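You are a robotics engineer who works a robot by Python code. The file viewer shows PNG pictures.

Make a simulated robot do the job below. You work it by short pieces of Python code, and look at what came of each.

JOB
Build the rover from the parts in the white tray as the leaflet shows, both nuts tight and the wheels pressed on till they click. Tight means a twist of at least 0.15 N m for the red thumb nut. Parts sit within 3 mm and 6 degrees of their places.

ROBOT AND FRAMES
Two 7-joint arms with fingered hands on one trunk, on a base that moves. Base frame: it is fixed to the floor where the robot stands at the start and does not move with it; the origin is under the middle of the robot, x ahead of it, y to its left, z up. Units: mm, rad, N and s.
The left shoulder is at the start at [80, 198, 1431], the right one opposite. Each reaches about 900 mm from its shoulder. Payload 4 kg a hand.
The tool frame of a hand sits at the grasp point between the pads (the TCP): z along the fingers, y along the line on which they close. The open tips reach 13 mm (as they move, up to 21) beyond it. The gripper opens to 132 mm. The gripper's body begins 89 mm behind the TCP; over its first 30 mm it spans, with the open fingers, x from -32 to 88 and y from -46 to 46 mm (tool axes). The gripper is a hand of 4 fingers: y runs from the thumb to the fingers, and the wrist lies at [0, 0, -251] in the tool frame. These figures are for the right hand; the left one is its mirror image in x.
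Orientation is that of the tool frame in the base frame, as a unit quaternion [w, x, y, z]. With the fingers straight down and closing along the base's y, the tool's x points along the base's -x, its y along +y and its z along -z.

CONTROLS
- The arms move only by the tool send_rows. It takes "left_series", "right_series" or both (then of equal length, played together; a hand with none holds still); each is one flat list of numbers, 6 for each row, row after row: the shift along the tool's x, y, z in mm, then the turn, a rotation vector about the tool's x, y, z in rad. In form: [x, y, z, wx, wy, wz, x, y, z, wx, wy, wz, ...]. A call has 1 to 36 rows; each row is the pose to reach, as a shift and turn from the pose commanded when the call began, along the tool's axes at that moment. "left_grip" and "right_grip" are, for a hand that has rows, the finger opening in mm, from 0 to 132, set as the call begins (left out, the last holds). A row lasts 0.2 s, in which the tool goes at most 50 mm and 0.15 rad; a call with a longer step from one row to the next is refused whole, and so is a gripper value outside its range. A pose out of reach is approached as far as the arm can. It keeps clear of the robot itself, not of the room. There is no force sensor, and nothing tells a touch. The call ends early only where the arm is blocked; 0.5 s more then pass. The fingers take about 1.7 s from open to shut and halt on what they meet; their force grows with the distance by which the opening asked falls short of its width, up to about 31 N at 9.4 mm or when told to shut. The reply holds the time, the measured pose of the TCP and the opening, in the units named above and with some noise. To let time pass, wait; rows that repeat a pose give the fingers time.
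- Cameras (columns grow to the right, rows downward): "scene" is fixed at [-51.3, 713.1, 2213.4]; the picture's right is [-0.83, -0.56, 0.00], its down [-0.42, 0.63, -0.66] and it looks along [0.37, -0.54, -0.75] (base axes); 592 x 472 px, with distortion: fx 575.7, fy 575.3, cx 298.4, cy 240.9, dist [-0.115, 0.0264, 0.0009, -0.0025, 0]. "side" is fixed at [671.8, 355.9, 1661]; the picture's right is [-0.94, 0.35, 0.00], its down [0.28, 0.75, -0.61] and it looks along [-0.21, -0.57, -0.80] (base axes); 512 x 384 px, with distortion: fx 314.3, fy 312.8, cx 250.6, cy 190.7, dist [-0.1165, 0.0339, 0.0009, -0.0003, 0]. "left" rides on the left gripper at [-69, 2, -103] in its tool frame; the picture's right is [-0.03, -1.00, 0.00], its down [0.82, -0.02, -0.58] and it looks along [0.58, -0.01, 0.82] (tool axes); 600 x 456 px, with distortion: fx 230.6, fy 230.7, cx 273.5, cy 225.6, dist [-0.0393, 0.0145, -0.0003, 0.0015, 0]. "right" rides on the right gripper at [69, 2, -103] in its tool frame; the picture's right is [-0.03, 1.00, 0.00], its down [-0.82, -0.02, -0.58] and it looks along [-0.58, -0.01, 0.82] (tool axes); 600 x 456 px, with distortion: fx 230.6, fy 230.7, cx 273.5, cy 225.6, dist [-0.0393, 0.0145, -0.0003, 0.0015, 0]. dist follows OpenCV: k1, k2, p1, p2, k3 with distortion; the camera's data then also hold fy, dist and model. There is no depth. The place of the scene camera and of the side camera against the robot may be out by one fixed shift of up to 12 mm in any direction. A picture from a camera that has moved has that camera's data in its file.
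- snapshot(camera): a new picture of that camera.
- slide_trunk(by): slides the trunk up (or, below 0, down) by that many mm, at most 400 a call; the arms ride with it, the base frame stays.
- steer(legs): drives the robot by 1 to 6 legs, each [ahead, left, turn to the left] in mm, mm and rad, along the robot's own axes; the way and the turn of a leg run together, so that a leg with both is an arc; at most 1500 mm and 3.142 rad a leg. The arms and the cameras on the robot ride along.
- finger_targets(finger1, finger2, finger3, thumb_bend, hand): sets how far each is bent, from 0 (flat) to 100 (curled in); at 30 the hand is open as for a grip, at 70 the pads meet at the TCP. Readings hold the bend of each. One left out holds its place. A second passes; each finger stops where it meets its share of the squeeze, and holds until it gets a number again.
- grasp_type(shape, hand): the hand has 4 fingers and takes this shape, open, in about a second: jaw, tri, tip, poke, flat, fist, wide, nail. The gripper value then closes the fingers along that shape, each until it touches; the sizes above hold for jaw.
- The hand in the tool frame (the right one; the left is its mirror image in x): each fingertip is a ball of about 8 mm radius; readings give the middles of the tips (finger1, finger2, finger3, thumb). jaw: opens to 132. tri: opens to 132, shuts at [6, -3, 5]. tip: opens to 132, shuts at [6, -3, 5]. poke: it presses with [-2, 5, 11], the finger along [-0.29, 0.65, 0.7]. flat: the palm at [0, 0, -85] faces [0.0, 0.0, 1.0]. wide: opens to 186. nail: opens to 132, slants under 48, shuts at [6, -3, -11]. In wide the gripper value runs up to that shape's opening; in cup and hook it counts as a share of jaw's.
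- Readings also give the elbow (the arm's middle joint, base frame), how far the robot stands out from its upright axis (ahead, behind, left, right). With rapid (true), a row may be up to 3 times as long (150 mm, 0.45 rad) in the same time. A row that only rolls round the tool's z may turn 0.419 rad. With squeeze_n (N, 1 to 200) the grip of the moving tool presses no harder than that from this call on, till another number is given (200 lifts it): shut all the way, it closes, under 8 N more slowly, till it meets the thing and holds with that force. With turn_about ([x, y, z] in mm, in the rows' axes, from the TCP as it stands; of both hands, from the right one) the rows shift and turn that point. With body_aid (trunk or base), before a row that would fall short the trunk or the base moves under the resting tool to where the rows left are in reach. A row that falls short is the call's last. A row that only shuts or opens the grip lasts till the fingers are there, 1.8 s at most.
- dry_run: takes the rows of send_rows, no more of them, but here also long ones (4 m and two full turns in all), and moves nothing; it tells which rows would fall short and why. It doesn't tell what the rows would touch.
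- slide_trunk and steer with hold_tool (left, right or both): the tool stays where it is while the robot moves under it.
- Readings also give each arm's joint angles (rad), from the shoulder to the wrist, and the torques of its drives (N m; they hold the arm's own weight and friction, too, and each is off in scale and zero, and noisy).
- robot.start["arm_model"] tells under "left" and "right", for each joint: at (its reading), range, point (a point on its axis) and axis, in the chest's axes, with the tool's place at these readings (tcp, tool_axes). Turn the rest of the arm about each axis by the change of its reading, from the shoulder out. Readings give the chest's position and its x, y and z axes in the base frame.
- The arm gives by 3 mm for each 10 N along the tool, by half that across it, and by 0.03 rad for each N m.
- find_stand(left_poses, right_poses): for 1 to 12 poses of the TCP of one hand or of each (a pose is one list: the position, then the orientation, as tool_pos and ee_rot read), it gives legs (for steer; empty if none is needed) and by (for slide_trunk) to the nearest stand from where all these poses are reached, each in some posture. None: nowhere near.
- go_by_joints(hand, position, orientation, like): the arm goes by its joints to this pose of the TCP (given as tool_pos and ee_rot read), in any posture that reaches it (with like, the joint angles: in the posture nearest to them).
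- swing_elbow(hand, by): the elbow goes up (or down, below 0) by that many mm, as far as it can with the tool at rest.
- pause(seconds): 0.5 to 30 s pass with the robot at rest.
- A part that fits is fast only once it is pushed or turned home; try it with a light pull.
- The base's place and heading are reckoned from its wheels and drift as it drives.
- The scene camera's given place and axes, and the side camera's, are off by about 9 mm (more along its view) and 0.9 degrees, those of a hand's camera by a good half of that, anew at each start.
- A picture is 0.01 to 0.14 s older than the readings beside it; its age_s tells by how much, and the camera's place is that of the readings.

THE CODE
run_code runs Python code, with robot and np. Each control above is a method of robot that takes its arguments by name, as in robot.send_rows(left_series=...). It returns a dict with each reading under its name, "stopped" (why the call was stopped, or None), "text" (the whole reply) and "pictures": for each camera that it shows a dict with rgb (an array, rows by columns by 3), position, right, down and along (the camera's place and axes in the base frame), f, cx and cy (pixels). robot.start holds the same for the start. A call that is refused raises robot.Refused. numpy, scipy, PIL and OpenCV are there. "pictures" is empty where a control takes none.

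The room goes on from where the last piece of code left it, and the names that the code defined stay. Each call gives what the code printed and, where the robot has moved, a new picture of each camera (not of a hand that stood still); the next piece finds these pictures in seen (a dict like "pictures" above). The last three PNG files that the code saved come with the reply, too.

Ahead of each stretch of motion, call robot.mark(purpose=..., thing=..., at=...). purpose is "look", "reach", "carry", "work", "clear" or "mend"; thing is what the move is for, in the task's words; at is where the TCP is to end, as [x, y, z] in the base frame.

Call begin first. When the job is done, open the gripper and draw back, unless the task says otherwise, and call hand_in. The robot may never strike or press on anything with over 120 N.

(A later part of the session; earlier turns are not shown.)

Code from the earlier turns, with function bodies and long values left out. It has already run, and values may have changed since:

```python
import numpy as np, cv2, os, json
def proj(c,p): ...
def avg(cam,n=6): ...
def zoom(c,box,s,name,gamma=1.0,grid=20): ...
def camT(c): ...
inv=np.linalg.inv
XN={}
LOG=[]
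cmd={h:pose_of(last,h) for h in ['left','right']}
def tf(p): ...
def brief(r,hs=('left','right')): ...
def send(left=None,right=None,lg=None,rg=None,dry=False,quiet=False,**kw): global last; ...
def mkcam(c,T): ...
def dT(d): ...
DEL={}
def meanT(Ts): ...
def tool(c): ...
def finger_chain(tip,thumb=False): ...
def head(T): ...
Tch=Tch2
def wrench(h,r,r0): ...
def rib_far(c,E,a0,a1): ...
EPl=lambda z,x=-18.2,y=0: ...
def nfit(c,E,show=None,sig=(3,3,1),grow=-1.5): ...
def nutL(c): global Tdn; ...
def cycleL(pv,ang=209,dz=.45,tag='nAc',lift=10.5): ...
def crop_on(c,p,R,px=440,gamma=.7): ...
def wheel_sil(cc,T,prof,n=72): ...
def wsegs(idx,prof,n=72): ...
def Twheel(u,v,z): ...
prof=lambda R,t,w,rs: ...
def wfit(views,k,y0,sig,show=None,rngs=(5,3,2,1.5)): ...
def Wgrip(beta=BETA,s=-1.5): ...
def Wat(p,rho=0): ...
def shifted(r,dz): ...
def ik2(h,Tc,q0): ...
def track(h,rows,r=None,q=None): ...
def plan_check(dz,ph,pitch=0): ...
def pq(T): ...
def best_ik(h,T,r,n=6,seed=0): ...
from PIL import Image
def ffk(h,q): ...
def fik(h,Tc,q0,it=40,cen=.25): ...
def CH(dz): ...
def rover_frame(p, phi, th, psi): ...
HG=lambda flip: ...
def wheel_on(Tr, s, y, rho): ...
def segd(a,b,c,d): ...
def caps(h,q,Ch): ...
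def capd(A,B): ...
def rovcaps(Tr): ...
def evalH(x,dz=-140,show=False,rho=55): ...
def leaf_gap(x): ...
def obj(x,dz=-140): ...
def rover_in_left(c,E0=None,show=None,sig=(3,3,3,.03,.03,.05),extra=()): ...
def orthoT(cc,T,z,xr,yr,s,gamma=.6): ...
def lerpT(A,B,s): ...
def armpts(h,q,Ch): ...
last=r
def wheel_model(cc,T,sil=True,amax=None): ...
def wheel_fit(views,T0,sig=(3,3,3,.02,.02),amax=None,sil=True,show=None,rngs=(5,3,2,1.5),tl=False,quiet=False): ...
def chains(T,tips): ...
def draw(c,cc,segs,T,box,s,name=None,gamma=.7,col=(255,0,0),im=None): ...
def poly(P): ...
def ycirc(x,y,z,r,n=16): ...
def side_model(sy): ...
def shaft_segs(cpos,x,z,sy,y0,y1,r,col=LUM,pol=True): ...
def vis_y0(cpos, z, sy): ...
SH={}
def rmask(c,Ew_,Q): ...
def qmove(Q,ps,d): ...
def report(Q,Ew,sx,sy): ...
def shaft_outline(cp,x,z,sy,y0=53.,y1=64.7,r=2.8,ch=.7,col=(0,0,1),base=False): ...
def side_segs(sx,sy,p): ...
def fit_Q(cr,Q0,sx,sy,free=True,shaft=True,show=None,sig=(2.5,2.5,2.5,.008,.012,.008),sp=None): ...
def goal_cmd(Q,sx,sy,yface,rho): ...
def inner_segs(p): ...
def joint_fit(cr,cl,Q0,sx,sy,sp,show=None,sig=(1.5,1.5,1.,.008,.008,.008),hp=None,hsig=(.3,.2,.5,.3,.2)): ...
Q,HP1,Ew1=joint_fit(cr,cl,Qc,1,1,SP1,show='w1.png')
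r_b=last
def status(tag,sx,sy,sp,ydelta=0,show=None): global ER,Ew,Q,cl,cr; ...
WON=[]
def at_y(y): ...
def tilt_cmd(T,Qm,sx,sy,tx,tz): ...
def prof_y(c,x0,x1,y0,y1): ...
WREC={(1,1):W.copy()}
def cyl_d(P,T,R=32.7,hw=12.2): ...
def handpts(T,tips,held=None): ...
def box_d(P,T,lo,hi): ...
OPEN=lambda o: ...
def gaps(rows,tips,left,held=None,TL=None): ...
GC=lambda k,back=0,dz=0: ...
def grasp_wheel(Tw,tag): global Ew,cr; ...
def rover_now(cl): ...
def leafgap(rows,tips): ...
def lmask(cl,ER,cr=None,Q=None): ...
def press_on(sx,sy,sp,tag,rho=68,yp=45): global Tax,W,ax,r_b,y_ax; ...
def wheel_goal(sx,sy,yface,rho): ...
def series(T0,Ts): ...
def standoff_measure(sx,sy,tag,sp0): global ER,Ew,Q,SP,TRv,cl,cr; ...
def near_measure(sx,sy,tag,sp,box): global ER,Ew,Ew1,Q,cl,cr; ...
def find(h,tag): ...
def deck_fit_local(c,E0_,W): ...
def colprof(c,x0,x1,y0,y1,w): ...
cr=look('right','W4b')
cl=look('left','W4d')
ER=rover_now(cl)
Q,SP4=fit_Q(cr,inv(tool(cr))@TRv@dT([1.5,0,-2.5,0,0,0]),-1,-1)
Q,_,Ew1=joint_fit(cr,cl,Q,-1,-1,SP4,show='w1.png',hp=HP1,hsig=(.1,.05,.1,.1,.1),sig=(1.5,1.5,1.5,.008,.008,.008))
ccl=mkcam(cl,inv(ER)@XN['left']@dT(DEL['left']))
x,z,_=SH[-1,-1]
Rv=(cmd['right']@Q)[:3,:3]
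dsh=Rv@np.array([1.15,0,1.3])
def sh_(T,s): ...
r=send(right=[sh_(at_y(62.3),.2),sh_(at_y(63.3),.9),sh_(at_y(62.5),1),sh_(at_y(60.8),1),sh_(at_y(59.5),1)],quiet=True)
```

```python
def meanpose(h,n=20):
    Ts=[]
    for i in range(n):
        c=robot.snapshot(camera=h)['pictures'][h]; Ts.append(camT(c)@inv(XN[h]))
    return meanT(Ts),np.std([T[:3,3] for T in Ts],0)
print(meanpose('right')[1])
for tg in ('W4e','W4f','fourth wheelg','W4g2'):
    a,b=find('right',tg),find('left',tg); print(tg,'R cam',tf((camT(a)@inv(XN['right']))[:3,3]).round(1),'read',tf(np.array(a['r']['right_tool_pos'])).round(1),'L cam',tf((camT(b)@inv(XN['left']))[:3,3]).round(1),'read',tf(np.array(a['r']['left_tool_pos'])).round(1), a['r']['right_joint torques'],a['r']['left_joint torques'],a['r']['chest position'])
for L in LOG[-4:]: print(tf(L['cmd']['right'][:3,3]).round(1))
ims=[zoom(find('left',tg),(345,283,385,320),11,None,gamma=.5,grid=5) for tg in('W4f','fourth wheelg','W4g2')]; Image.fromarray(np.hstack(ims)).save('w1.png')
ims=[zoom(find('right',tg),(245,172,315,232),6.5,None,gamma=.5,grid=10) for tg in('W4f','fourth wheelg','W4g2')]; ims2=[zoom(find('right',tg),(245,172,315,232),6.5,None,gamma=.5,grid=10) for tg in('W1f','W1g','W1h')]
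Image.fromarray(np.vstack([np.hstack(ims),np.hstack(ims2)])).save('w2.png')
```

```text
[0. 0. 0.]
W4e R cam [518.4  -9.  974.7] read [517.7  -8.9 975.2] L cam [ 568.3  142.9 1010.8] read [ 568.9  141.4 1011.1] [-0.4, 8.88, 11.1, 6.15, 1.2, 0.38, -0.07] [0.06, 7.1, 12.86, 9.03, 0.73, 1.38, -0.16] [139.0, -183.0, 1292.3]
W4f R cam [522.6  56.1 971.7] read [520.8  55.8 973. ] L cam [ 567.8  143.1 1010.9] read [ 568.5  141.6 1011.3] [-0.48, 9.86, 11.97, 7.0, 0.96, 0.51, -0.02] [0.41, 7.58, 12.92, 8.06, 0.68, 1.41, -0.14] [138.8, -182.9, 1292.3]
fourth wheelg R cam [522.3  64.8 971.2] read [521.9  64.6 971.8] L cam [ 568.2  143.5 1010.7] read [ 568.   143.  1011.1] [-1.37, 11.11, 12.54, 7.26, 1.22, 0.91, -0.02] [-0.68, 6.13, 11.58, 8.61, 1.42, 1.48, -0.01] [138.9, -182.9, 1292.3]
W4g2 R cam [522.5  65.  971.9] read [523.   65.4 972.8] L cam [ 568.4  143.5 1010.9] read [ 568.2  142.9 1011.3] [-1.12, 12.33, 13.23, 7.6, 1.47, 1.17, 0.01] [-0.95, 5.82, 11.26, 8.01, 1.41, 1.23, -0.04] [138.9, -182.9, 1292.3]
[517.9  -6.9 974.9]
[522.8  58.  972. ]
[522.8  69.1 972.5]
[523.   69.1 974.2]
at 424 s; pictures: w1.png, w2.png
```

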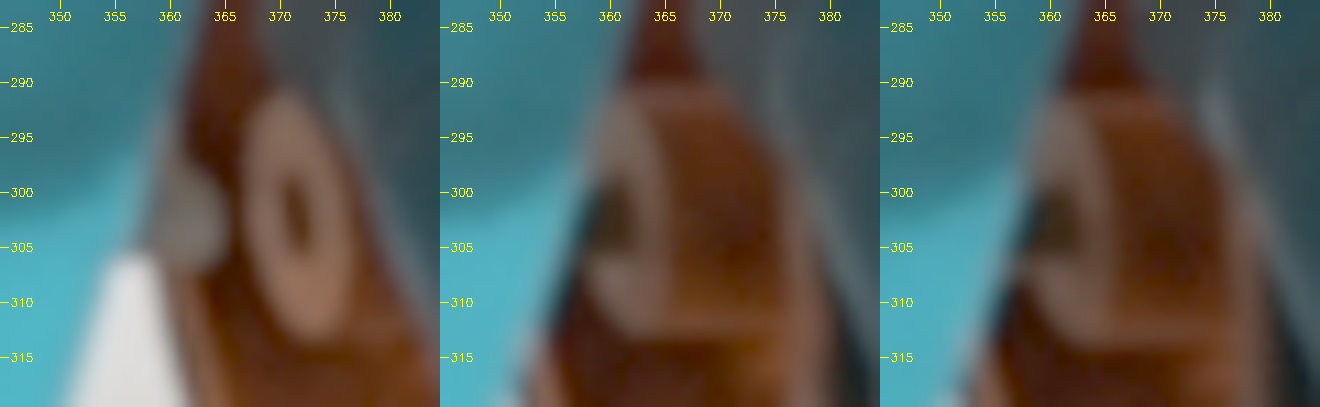

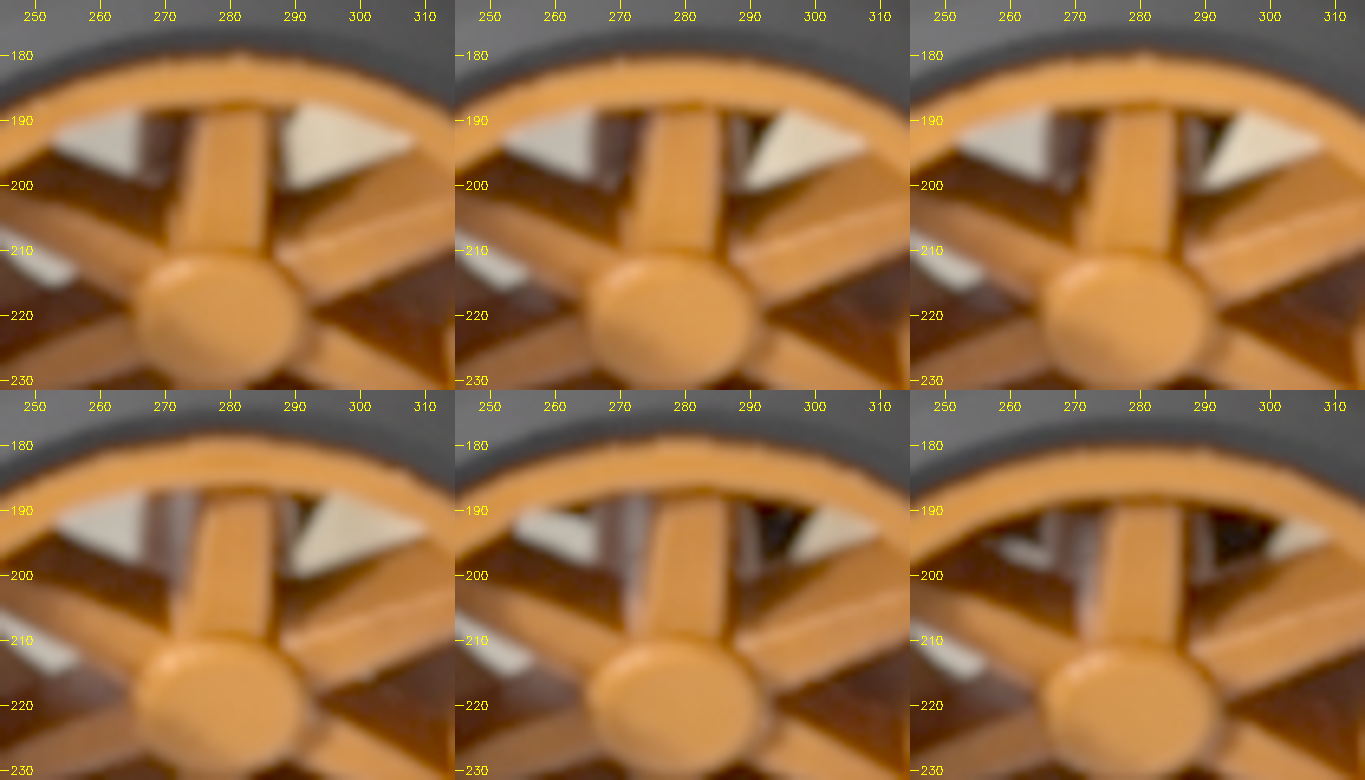

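```python
r=send(right=[at_y(y) for y in (61,62,62.8,63.4,63.6)],quiet=True)
wrench('right',r,r_b); wrench('left',r,r_b); brief(r)
W=status('W4g3',-1,-1,SP4,0,show='w1.png')
ims=[zoom(find('left',tg),(345,283,385,320),11,None,gamma=.5,grid=5) for tg in('fourth wheelg','W4g2','W4g3')]
ims2=[zoom(find('right',tg),(245,172,325,232),5.5,None,gamma=.5,grid=10) for tg in('fourth wheelg','W4g2','W4g3')]
Image.fromarray(np.vstack([np.hstack(ims),np.hstack(ims2)])).save('w2.png')
```

```text
F(u,v,z) [-4.  -3.  -1.1] F tool [-3.7 -2.7 -2.5] M tool [-0.69  0.12  0.01] dtau [0.26, 2.32, 1.36, 0.8, 0.56, 0.59, -0.01]
F(u,v,z) [3.1 2.2 1.8] F tool [-3.5  2.3  0.6] M tool [ 0.13  0.05 -0.04] dtau [-0.35, -1.81, -1.04, -0.65, 0.04, -0.57, -0.04]
left uvz [ 568.4  141.9 1011.1] meas-cmd [1.  2.4 1. ] [ 0.004  0.004 -0.   ] open 81.7 q [0.63, -0.56, 1.04, 1.86, 1.19, -2.15, 1.87] tau [0.06, 5.77, 11.88, 7.41, 0.72, 0.84, -0.18]
right uvz [522.7  61.6 974.1] meas-cmd [-0.1 -3.4 -0.2] [-0.005  0.     0.002] open 49.0 q [-0.55, -0.29, 1.15, 0.74, 1.7, -1.31, 1.08] tau [-0.22, 12.18, 13.33, 7.8, 1.52, 1.1, -0.03]
t 425.6 stopped None [] trunk [-702.0, 138.0]
edge n 271 med|r| px 0.27 x [0.091, -0.212, 0.0, -0.0, 0.004, 0.003] sd [0.023, 0.044, 0.046, 0.001, 0.001, 0.001]
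edge n 80 med|r| px 0.25 x [-0.756, 0.864, -0.222, 0.002, 0.006, 0.012, 0.005, -0.021, -0.0, -0.0, -0.004, -0.007, -0.004] sd [0.18, 0.138, 0.171, 0.009, 0.003, 0.007, 0.096, 0.049, 0.094, 0.1, 0.094, 0.007, 0.007]
wheel in hand [-0.91  0.19  3.7 ] [ 0.194 -0.005  0.981] rover in hand [ -1.22   1.01 -12.2 ] [0.023 0.091 0.001]
hub-shaft dx 0.08 dz -0.99  hub face y -64.5  axis tilt x -0.011 z -0.006
at 426 s; pictures: scene, side, w1.png, w2.png
```

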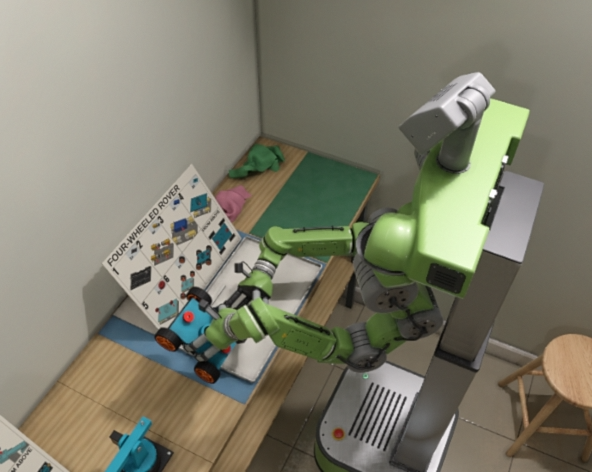

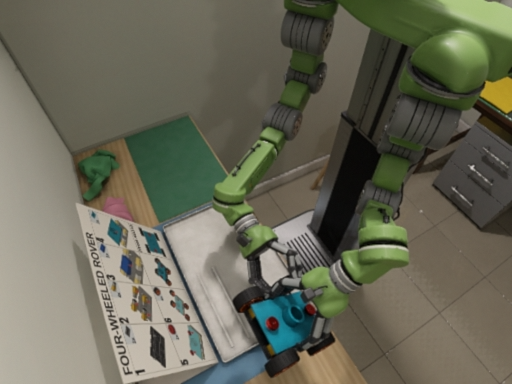

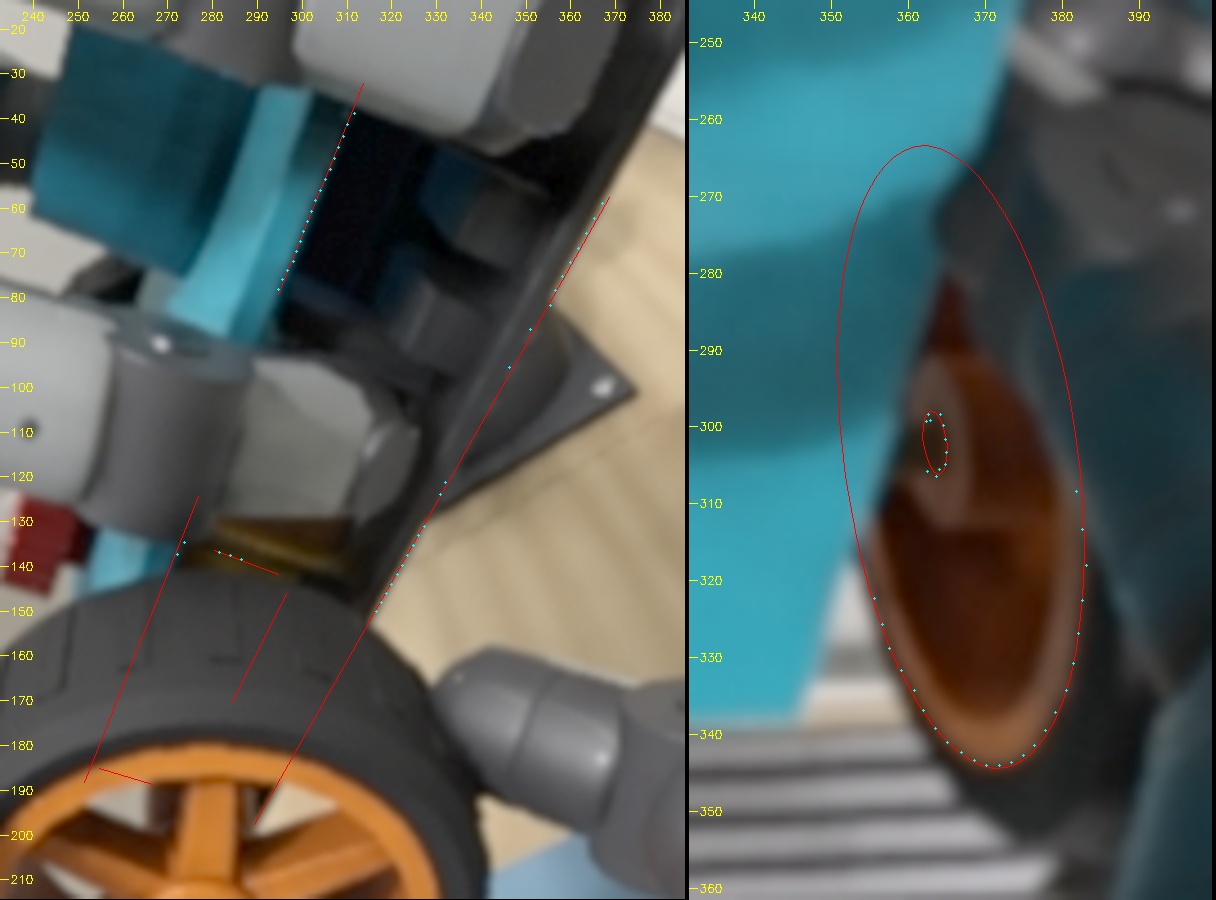

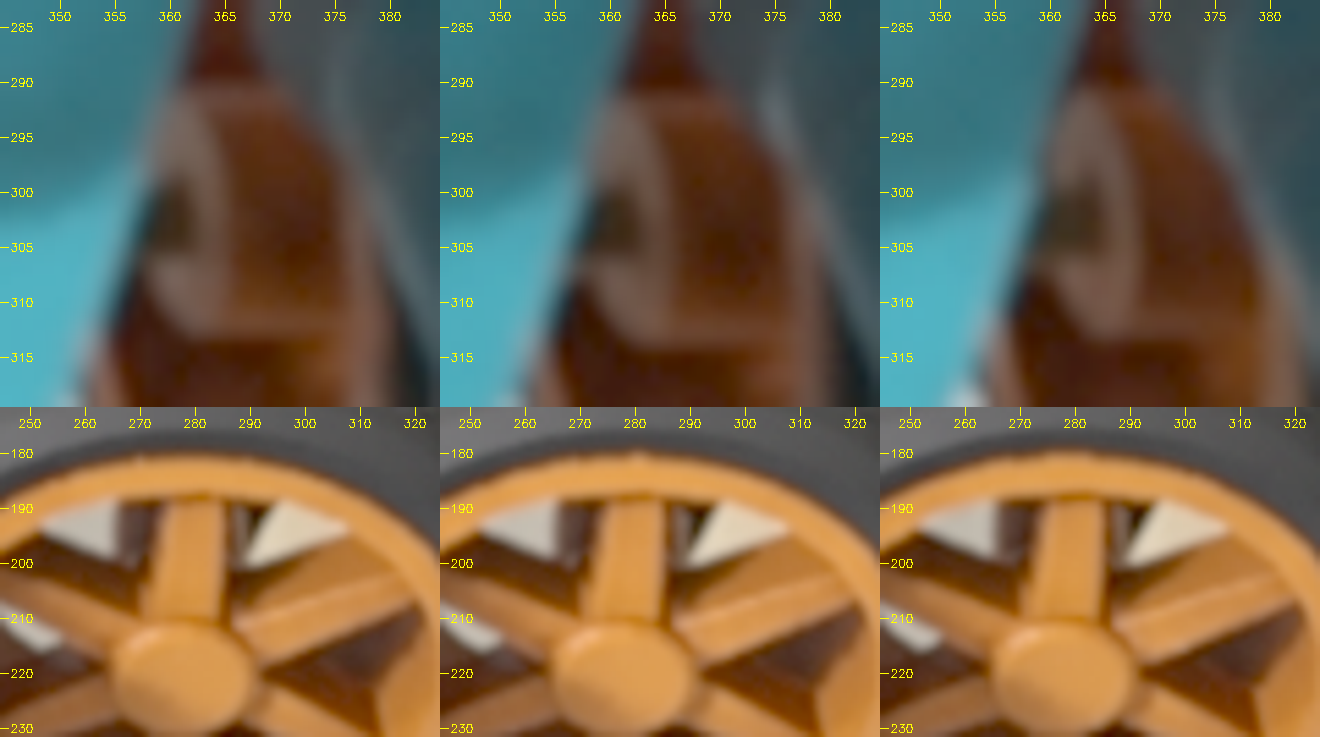

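```python
X=inv(ER)
for t in last['left_fingertips']: print([(X@np.r_[p,1])[:3].round(1).tolist() for p in finger_chain(np.array(t))[:3]])
PL,RL=handpts(X@np.diag([-1.,1,1,1]),[[-t[0],t[1],t[2]] for t in last['left_fingertips']])
print('tyre - left fingers',(cyl_d(PL,W)-RL).min().round(1))
PR,RR=handpts(inv(Q),last['right_fingertips']); D=np.linalg.norm(PR[:,None]-PL[None],axis=2)-RR[:,None]-RL[None]; i,j=np.unravel_index(D.argmin(),D.shape); print('hand-hand',D.min().round(1),PR[i].round(0),PL[j].round(0))
print('right hand - wheel 3',(cyl_d(PR,WON[2])-RR).min().round(1),'right hand - rover',(box_d(PR,np.eye(4),np.array([-78,-51,-32]),np.array([78,51,0]))-RR).min().round(1))
for t in last['right_fingertips']: print((inv(Q)@np.r_[t,1])[:3].round(1))
zoom(cr,(150,0,400,200),5,'w1.png',gamma=.5); zoom(cl,(330,170,480,380),5,'w2.png',gamma=.45)
sv=avg('side',10); p=proj(sv,(tool(cl)@ER@[-40,-55,-10,1])[None,:3])[0].astype(int); zoom(sv,(p[0]-50,p[1]-45,p[0]+50,p[1]+45),9,'w0.png',gamma=.6);
```

```text
[[18.8, 49.6, -16.6], [16.7, 52.5, 6.3], [14.1, 51.7, 34.6]]
[[-17.5, 48.1, -20.7], [-19.7, 51.6, 2.8], [-22.3, 51.3, 31.1]]
[[-17.9, -48.3, -18.1], [-20.0, -51.7, 4.8], [-22.6, -51.2, 33.2]]
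[[18.6, -53.4, -15.0], [16.4, -54.8, 8.8], [13.9, -52.3, 37.0]]
tyre - left fingers 8.2
hand-hand 19.0 [-34. -71. -41.] [-18. -48. -18.]
right hand - wheel 3 49.6 right hand - rover 13.5
[-33.5 -71.  -40.6]
[-66.  -79.7 -54.5]
[-90.3 -80.1   5.6]
[-56.6 -72.4  19.8]
at 426 s; pictures: w1.png, w2.png, w0.png
```

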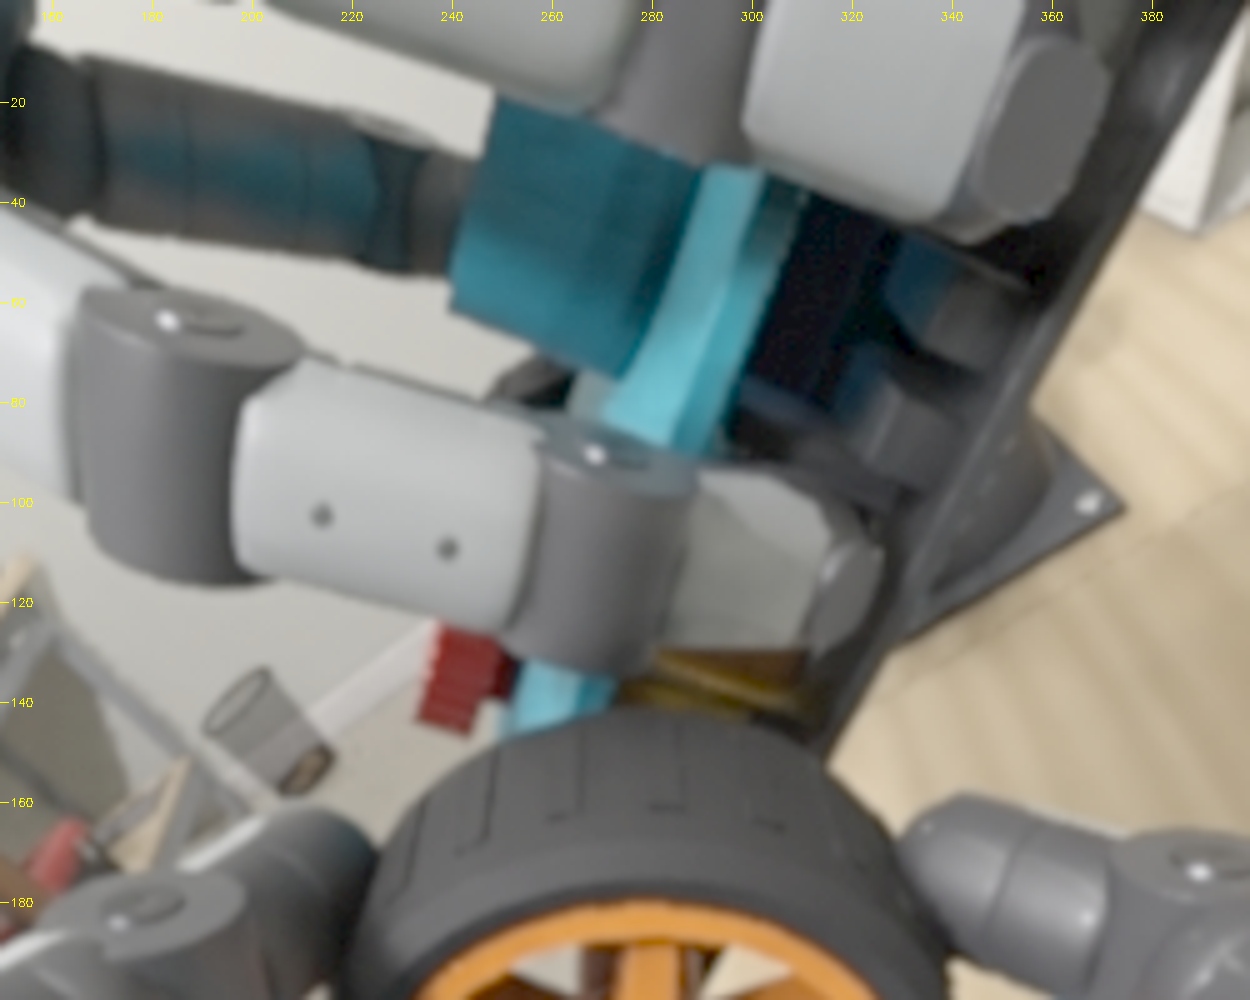

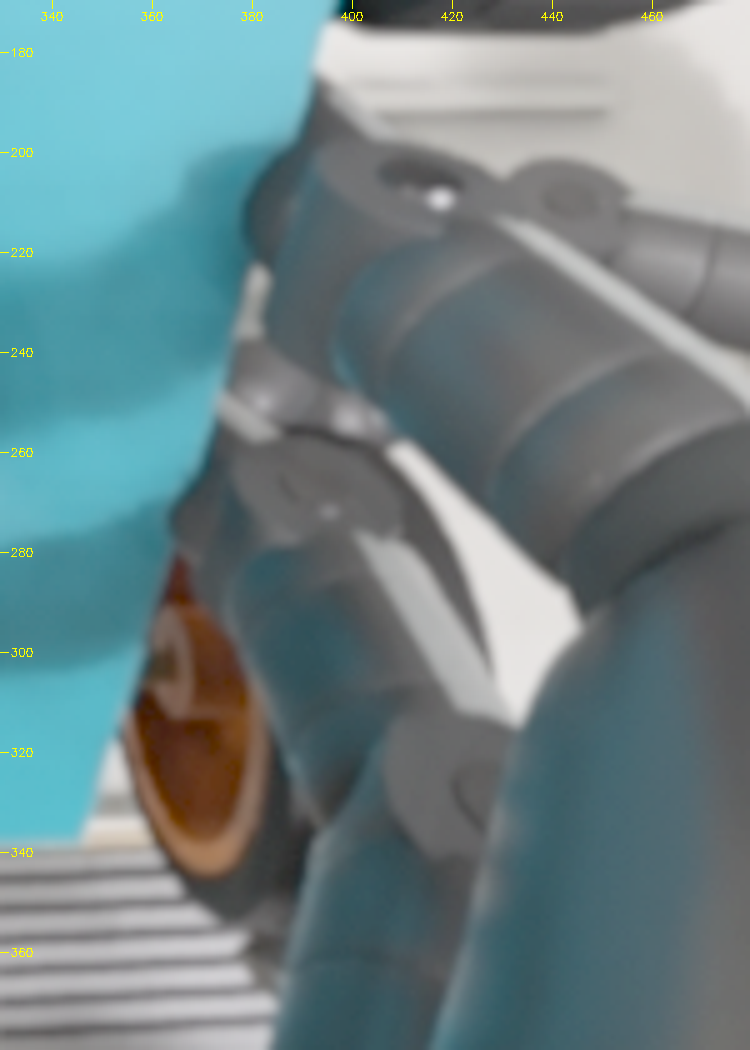

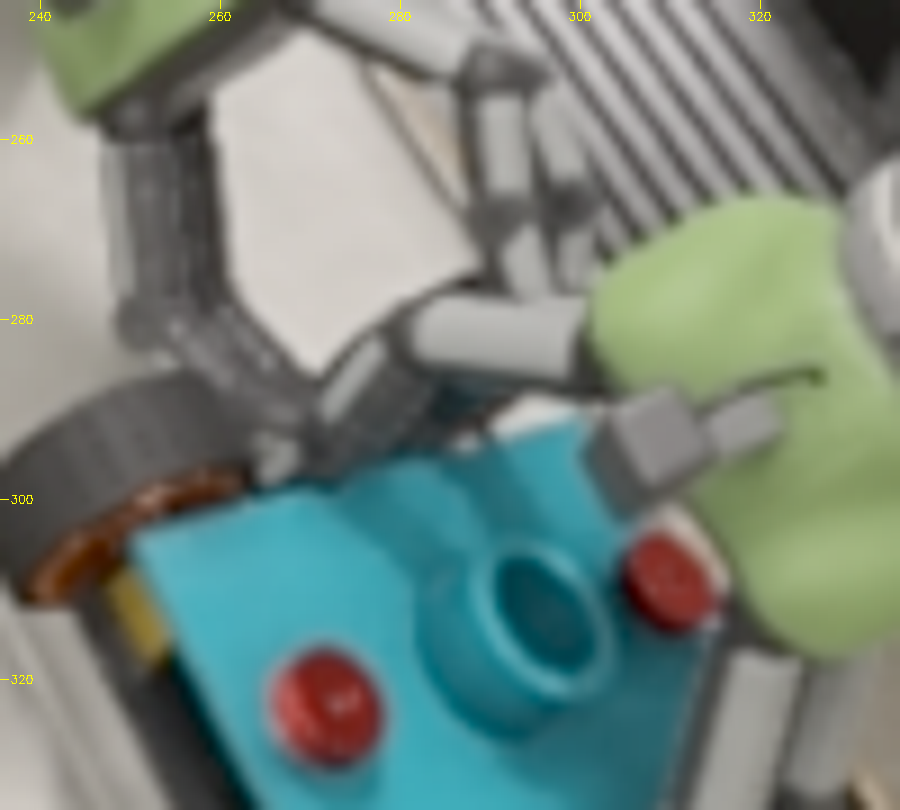

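```python
dsh=Rv@np.array([-.2,0,.5])
r=send(right=[sh_(at_y(63.4),1),sh_(at_y(62.4),1),sh_(at_y(61.2),1),sh_(at_y(60),1),sh_(at_y(59.5),1)],quiet=True)
Tax=cmd['right'].copy(); y_ax=59.5
wrench('right',r,r_b); wrench('left',r,r_b); brief(r)
W=status('W4g4',-1,-1,SP4,-2.5,show='w1.png')
```

```text
F(u,v,z) [-4.6 -6.7 -1.1] F tool [-4.8 -3.  -6. ] M tool [-0.75  0.16  0.01] dtau [-0.73, 3.13, 1.67, 1.03, 0.7, 0.77, -0.01]
F(u,v,z) [4.4 7.5 3.2] F tool [-5.3  7.6  0.1] M tool [0.63 0.62 0.14] dtau [-1.69, -2.67, -2.25, -0.28, 0.79, -0.19, 0.14]
left uvz [ 568.5  142.9 1011.5] meas-cmd [1.2 3.4 1.4] [ 0.01   0.004 -0.005] open 81.6 q [0.63, -0.56, 1.04, 1.86, 1.19, -2.15, 1.86] tau [-1.28, 4.91, 10.67, 7.78, 1.47, 1.22, 0.0]
right uvz [520.7  65.  973. ] meas-cmd [-1.9 -4.1 -1.5] [-0.004  0.002  0.004] open 49.0 q [-0.56, -0.28, 1.15, 0.74, 1.69, -1.3, 1.08] tau [-1.21, 12.99, 13.64, 8.03, 1.66, 1.28, -0.03]
t 427.1 stopped None [] trunk [-702.0, 138.0]
edge n 268 med|r| px 0.26 x [-0.055, 0.176, 0.014, 0.001, -0.001, -0.003] sd [0.023, 0.045, 0.047, 0.001, 0.001, 0.001]
edge n 80 med|r| px 0.19 x [0.524, 1.989, -0.299, 0.003, -0.001, -0.013, 0.0, -0.023, 0.001, -0.0, -0.013, -0.006, -0.008] sd [0.159, 0.132, 0.167, 0.008, 0.003, 0.007, 0.095, 0.049, 0.094, 0.1, 0.093, 0.006, 0.007]
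wheel in hand [-1.07  0.17  3.59] [ 0.19  -0.005  0.982] rover in hand [ -1.17   1.18 -12.23] [ 0.024  0.09  -0.002]
hub-shaft dx -0.44 dz -0.68  hub face y -64.0  axis tilt x -0.027 z -0.010
at 427 s; pictures: scene, side, w1.png
```

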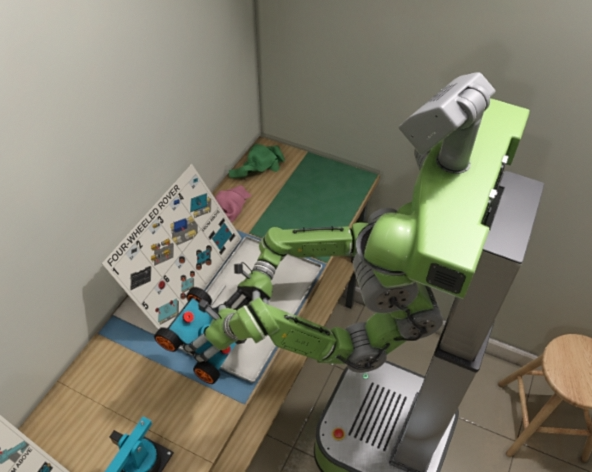

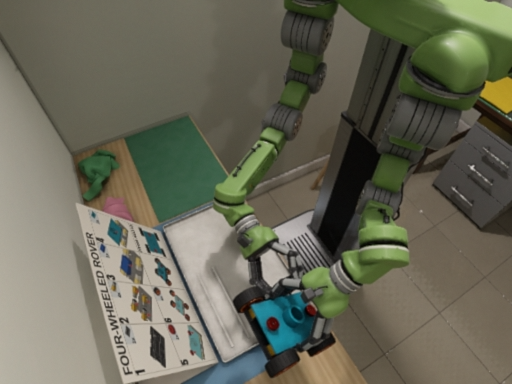

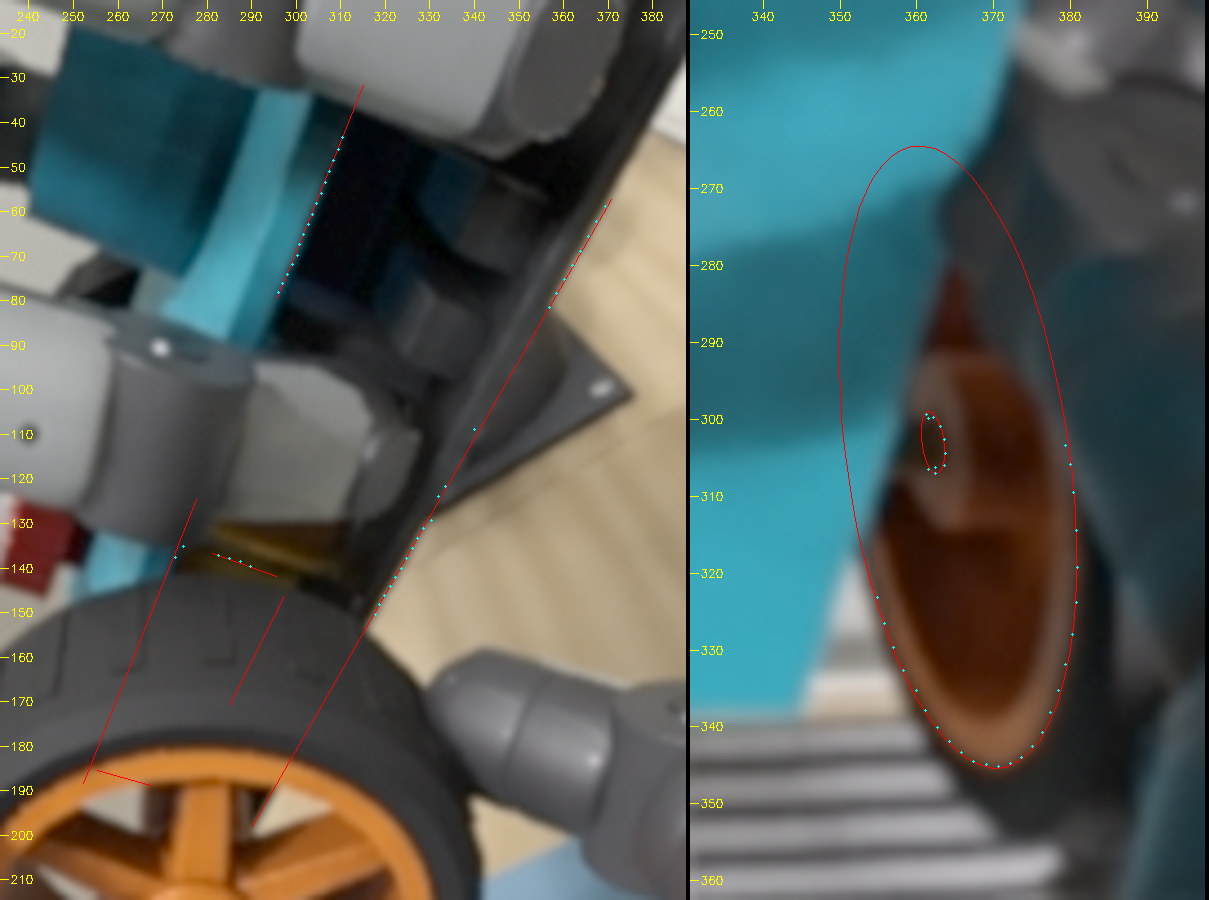

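```python
dsh=Rv@np.array([-2.5,0,-.2])
r=send(right=[sh_(at_y(60),s) for s in (.25,.5,.75,1)]+[sh_(at_y(59.5),1)],quiet=True)
Tax=cmd['right'].copy(); y_ax=59.5
wrench('right',r,r_b); wrench('left',r,r_b); brief(r)
W=status('W4g5',-1,-1,SP4,-2.2,show='w1.png')
```

```text
F(u,v,z) [-0.8 -1.7  2.2] F tool [ 1.  -1.8 -2. ] M tool [-0.73  0.14  0.01] dtau [-0.82, -0.47, -1.15, -0.78, -0.1, -0.44, -0.01]
F(u,v,z) [-0.2  2.3  0.2] F tool [ 0.   2.3 -0.4] M tool [0.65 0.56 0.06] dtau [-0.46, 0.32, 0.19, 0.81, 0.16, 0.5, 0.06]
left uvz [ 568.4  139.8 1010.8] meas-cmd [1.  0.3 0.7] [ 0.008  0.004 -0.003] open 81.5 q [0.63, -0.57, 1.04, 1.86, 1.19, -2.15, 1.86] tau [-0.05, 7.9, 13.11, 8.87, 0.84, 1.91, -0.08]
right uvz [520.5  67.  973.2] meas-cmd [-0.1 -2.2  0.3] [-0.002  0.002 -0.001] open 49.1 q [-0.56, -0.28, 1.14, 0.74, 1.69, -1.29, 1.07] tau [-1.3, 9.39, 10.82, 6.22, 0.86, 0.07, -0.03]
t 429.4 stopped None [] trunk [-702.0, 138.0]
edge n 282 med|r| px 0.27 x [0.051, -0.311, 0.022, -0.004, 0.003, 0.003] sd [0.023, 0.042, 0.047, 0.001, 0.001, 0.0]
edge n 70 med|r| px 0.14 x [-0.102, -2.59, -0.356, 0.011, -0.003, 0.011, 0.011, -0.005, -0.0, 0.0, 0.0, -0.001, -0.003] sd [0.456, 0.228, 0.274, 0.011, 0.004, 0.007, 0.1, 0.05, 0.1, 0.1, 0.1, 0.008, 0.007]
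wheel in hand [-0.87  0.16  3.71] [ 0.199 -0.005  0.98 ] rover in hand [ -1.22   0.87 -12.24] [0.02  0.093 0.001]
hub-shaft dx -0.30 dz -0.25  hub face y -59.2  axis tilt x -0.014 z -0.013
at 429 s; pictures: scene, side, w1.png
```

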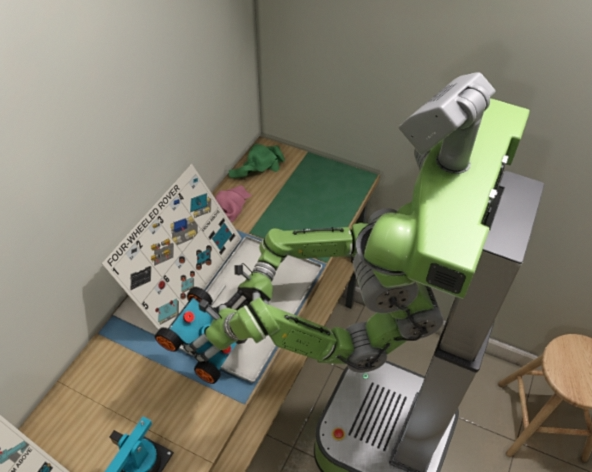

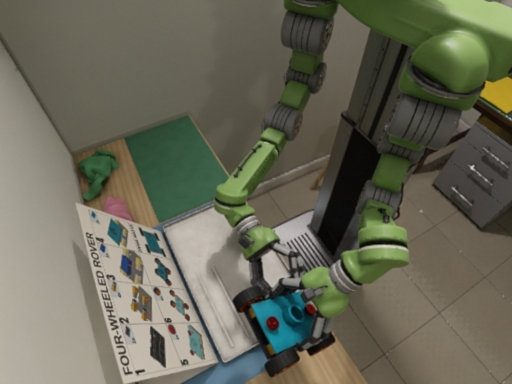

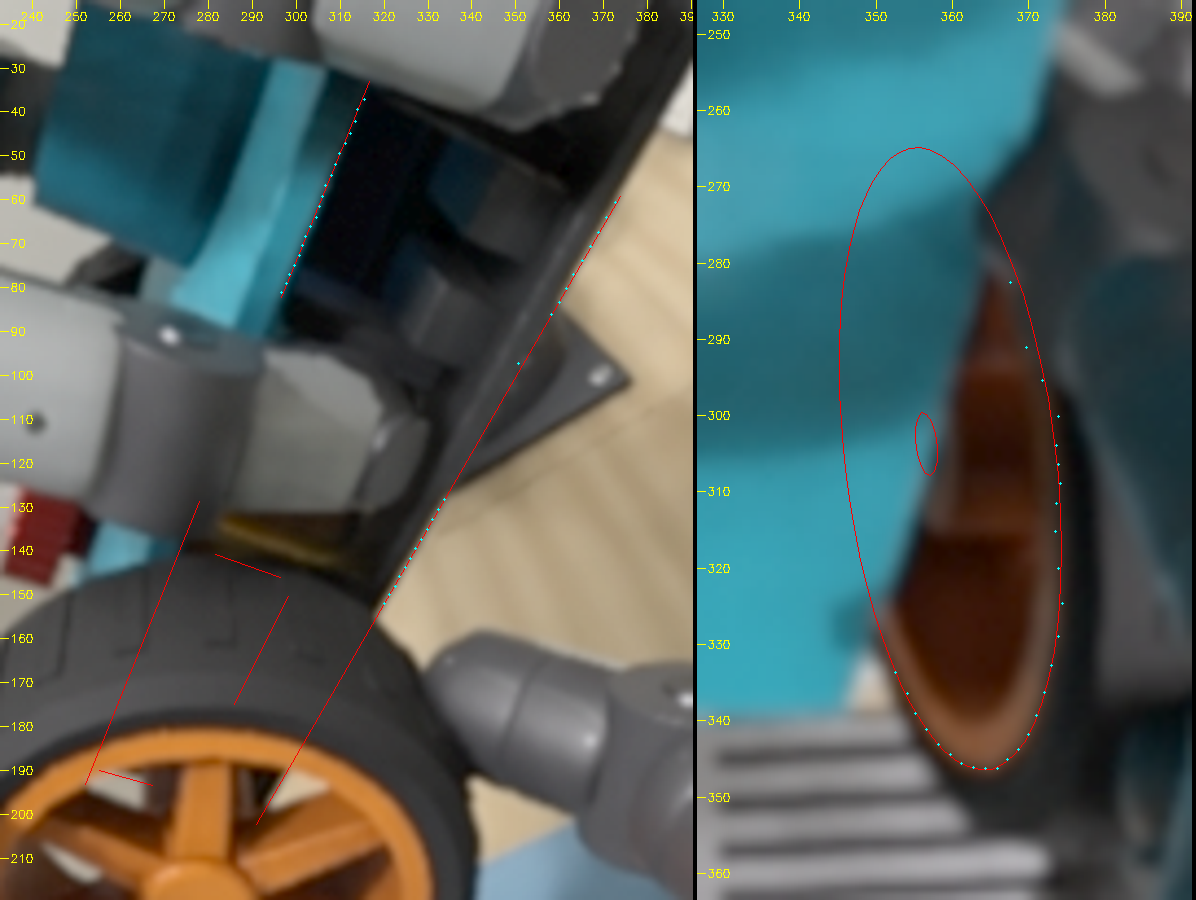

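```python
robot.mark(purpose='work',thing='fourth wheel',at=at_y(55)[:3,3].round(1).tolist())
sx,sy,sp=-1,-1,SP4
Te=tilt_cmd(at_y(43.5),Q,sx,sy,-.008,-.02); Ts=cmd['right']
r=send(right=[lerpT(Ts,Te,s) for s in (.12,.35,.6,.8,.93,1)],quiet=True); wrench('right',r,r_b); wrench('left',r,r_b)
W=status('W4h',sx,sy,sp,-4.5); Ts=cmd['right']; Te=at_y(60)
r=send(right=[lerpT(Ts,Te,s) for s in (.15,.45,.8,1)],quiet=True); wrench('right',r,r_b); wrench('left',r,r_b)
W=status('W4j',sx,sy,sp,0.3,show='w1.png'); print(r['time'],r['right_fingertips'],r['left_fingertips'])
```

```text
F(u,v,z) [ -2.8 -13.2   1.4] F tool [ -2.7  -2.7 -13. ] M tool [-0.66  0.39 -0.09] dtau [-3.71, 2.32, 0.39, -0.05, 0.25, 0.26, 0.09]
F(u,v,z) [ 2.4 16.9  0.2] F tool [-1.6 16.9  0.8] M tool [0.92 0.59 0.55] dtau [-5.05, -2.86, -1.24, 0.66, 2.92, 1.25, 0.55]
edge n 270 med|r| px 0.23 x [-0.232, 1.449, 0.067, 0.004, -0.01, -0.011] sd [0.025, 0.047, 0.047, 0.001, 0.001, 0.001]
edge n 64 med|r| px 0.14 x [-0.702, -0.543, -0.072, 0.004, -0.008, 0.016, 0.002, -0.002, -0.0, 0.0, -0.0, -0.0, -0.002] sd [0.486, 0.276, 0.336, 0.013, 0.005, 0.009, 0.1, 0.05, 0.1, 0.1, 0.1, 0.008, 0.007]
wheel in hand [-0.7  -0.01  2.71] [0.223 0.003 0.975] rover in hand [ -0.99   2.32 -12.36] [ 0.023  0.084 -0.01 ]
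hub-shaft dx 0.51 dz -0.19  hub face y -54.1  axis tilt x 0.003 z -0.016
F(u,v,z) [-1.7  1.5  2.7] F tool [ 1.6 -2.9  1. ] M tool [-1.36  0.47  0.01] dtau [-0.03, -1.04, -1.62, -1.32, -0.21, -0.96, -0.01]
F(u,v,z) [-1.9 -3.6 -1.1] F tool [ 2.2 -3.6 -0.2] M tool [0.1  0.09 0.09] dtau [1.22, 1.59, 1.06, 0.58, -0.65, 0.31, 0.09]
edge n 269 med|r| px 0.26 x [0.038, -2.367, -0.024, -0.011, 0.001, 0.01] sd [0.024, 0.048, 0.05, 0.001, 0.001, 0.001]
edge n 67 med|r| px 0.13 x [0.459, -0.11, 0.07, -0.006, -0.0, -0.011, -0.0, -0.001, 0.0, -0.0, 0.0, 0.002, -0.002] sd [0.467, 0.26, 0.315, 0.012, 0.005, 0.008, 0.1, 0.05, 0.1, 0.1, 0.1, 0.008, 0.007]
wheel in hand [-0.67  0.07  3.63] [ 0.194 -0.002  0.981] rover in hand [ -1.    -0.05 -12.27] [0.013 0.085 0.001]
hub-shaft dx -0.02 dz -0.20  hub face y -54.3  axis tilt x -0.008 z -0.008
432.4 [[17.9, 31.3, 3.6], [-18.5, 32.8, 4.2], [-18.2, -32.0, 3.8], [17.8, -31.6, 5.7]] [[-18.3, 50.1, 5.0], [16.6, 49.3, 5.0], [17.9, -46.9, 5.2], [-19.3, -52.9, 4.7]]
at 432 s; pictures: scene, side, w1.png
```

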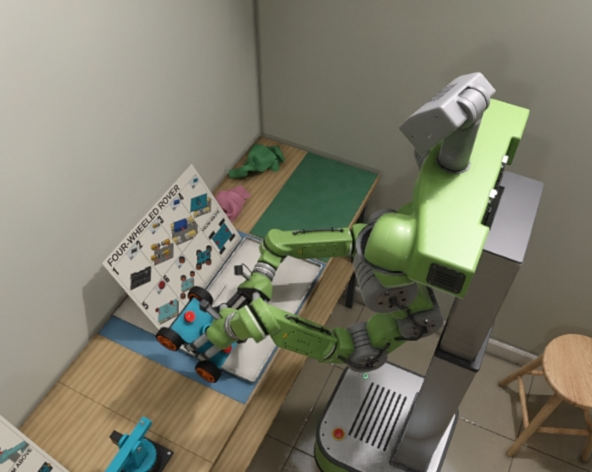

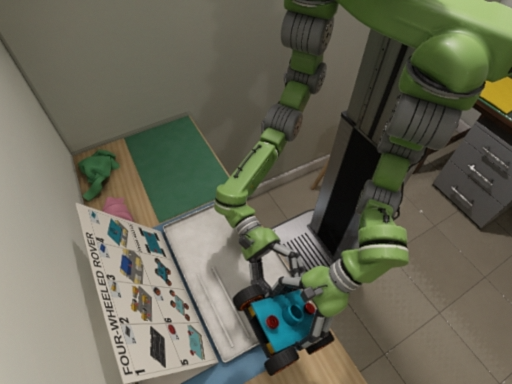

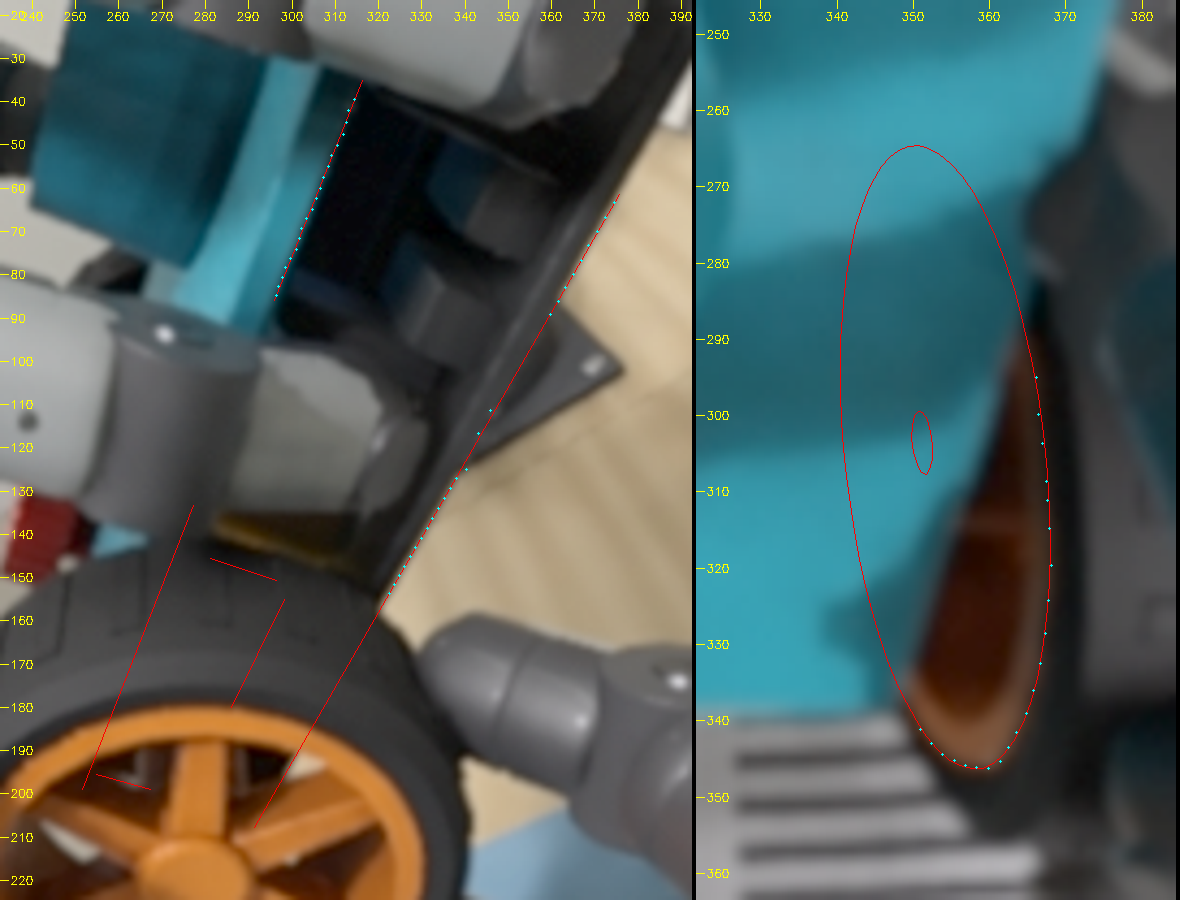

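```python
WON.append(W.copy()); WREC[-1,-1]=W.copy()
s0=robot.start['pictures']
Image.fromarray(s0['side']['rgb']).resize((1280,960),Image.LANCZOS).save('w1.png')
Image.fromarray(avg('side',6)['rgb']).resize((1280,960),Image.LANCZOS).save('w2.png')
print(tf(Tch[:3,3]),head(Tch))
```

```text
[ 548.32491145 -443.73625352  826.58850231] 90.32457468902638
at 432 s; pictures: w1.png, w2.png
```

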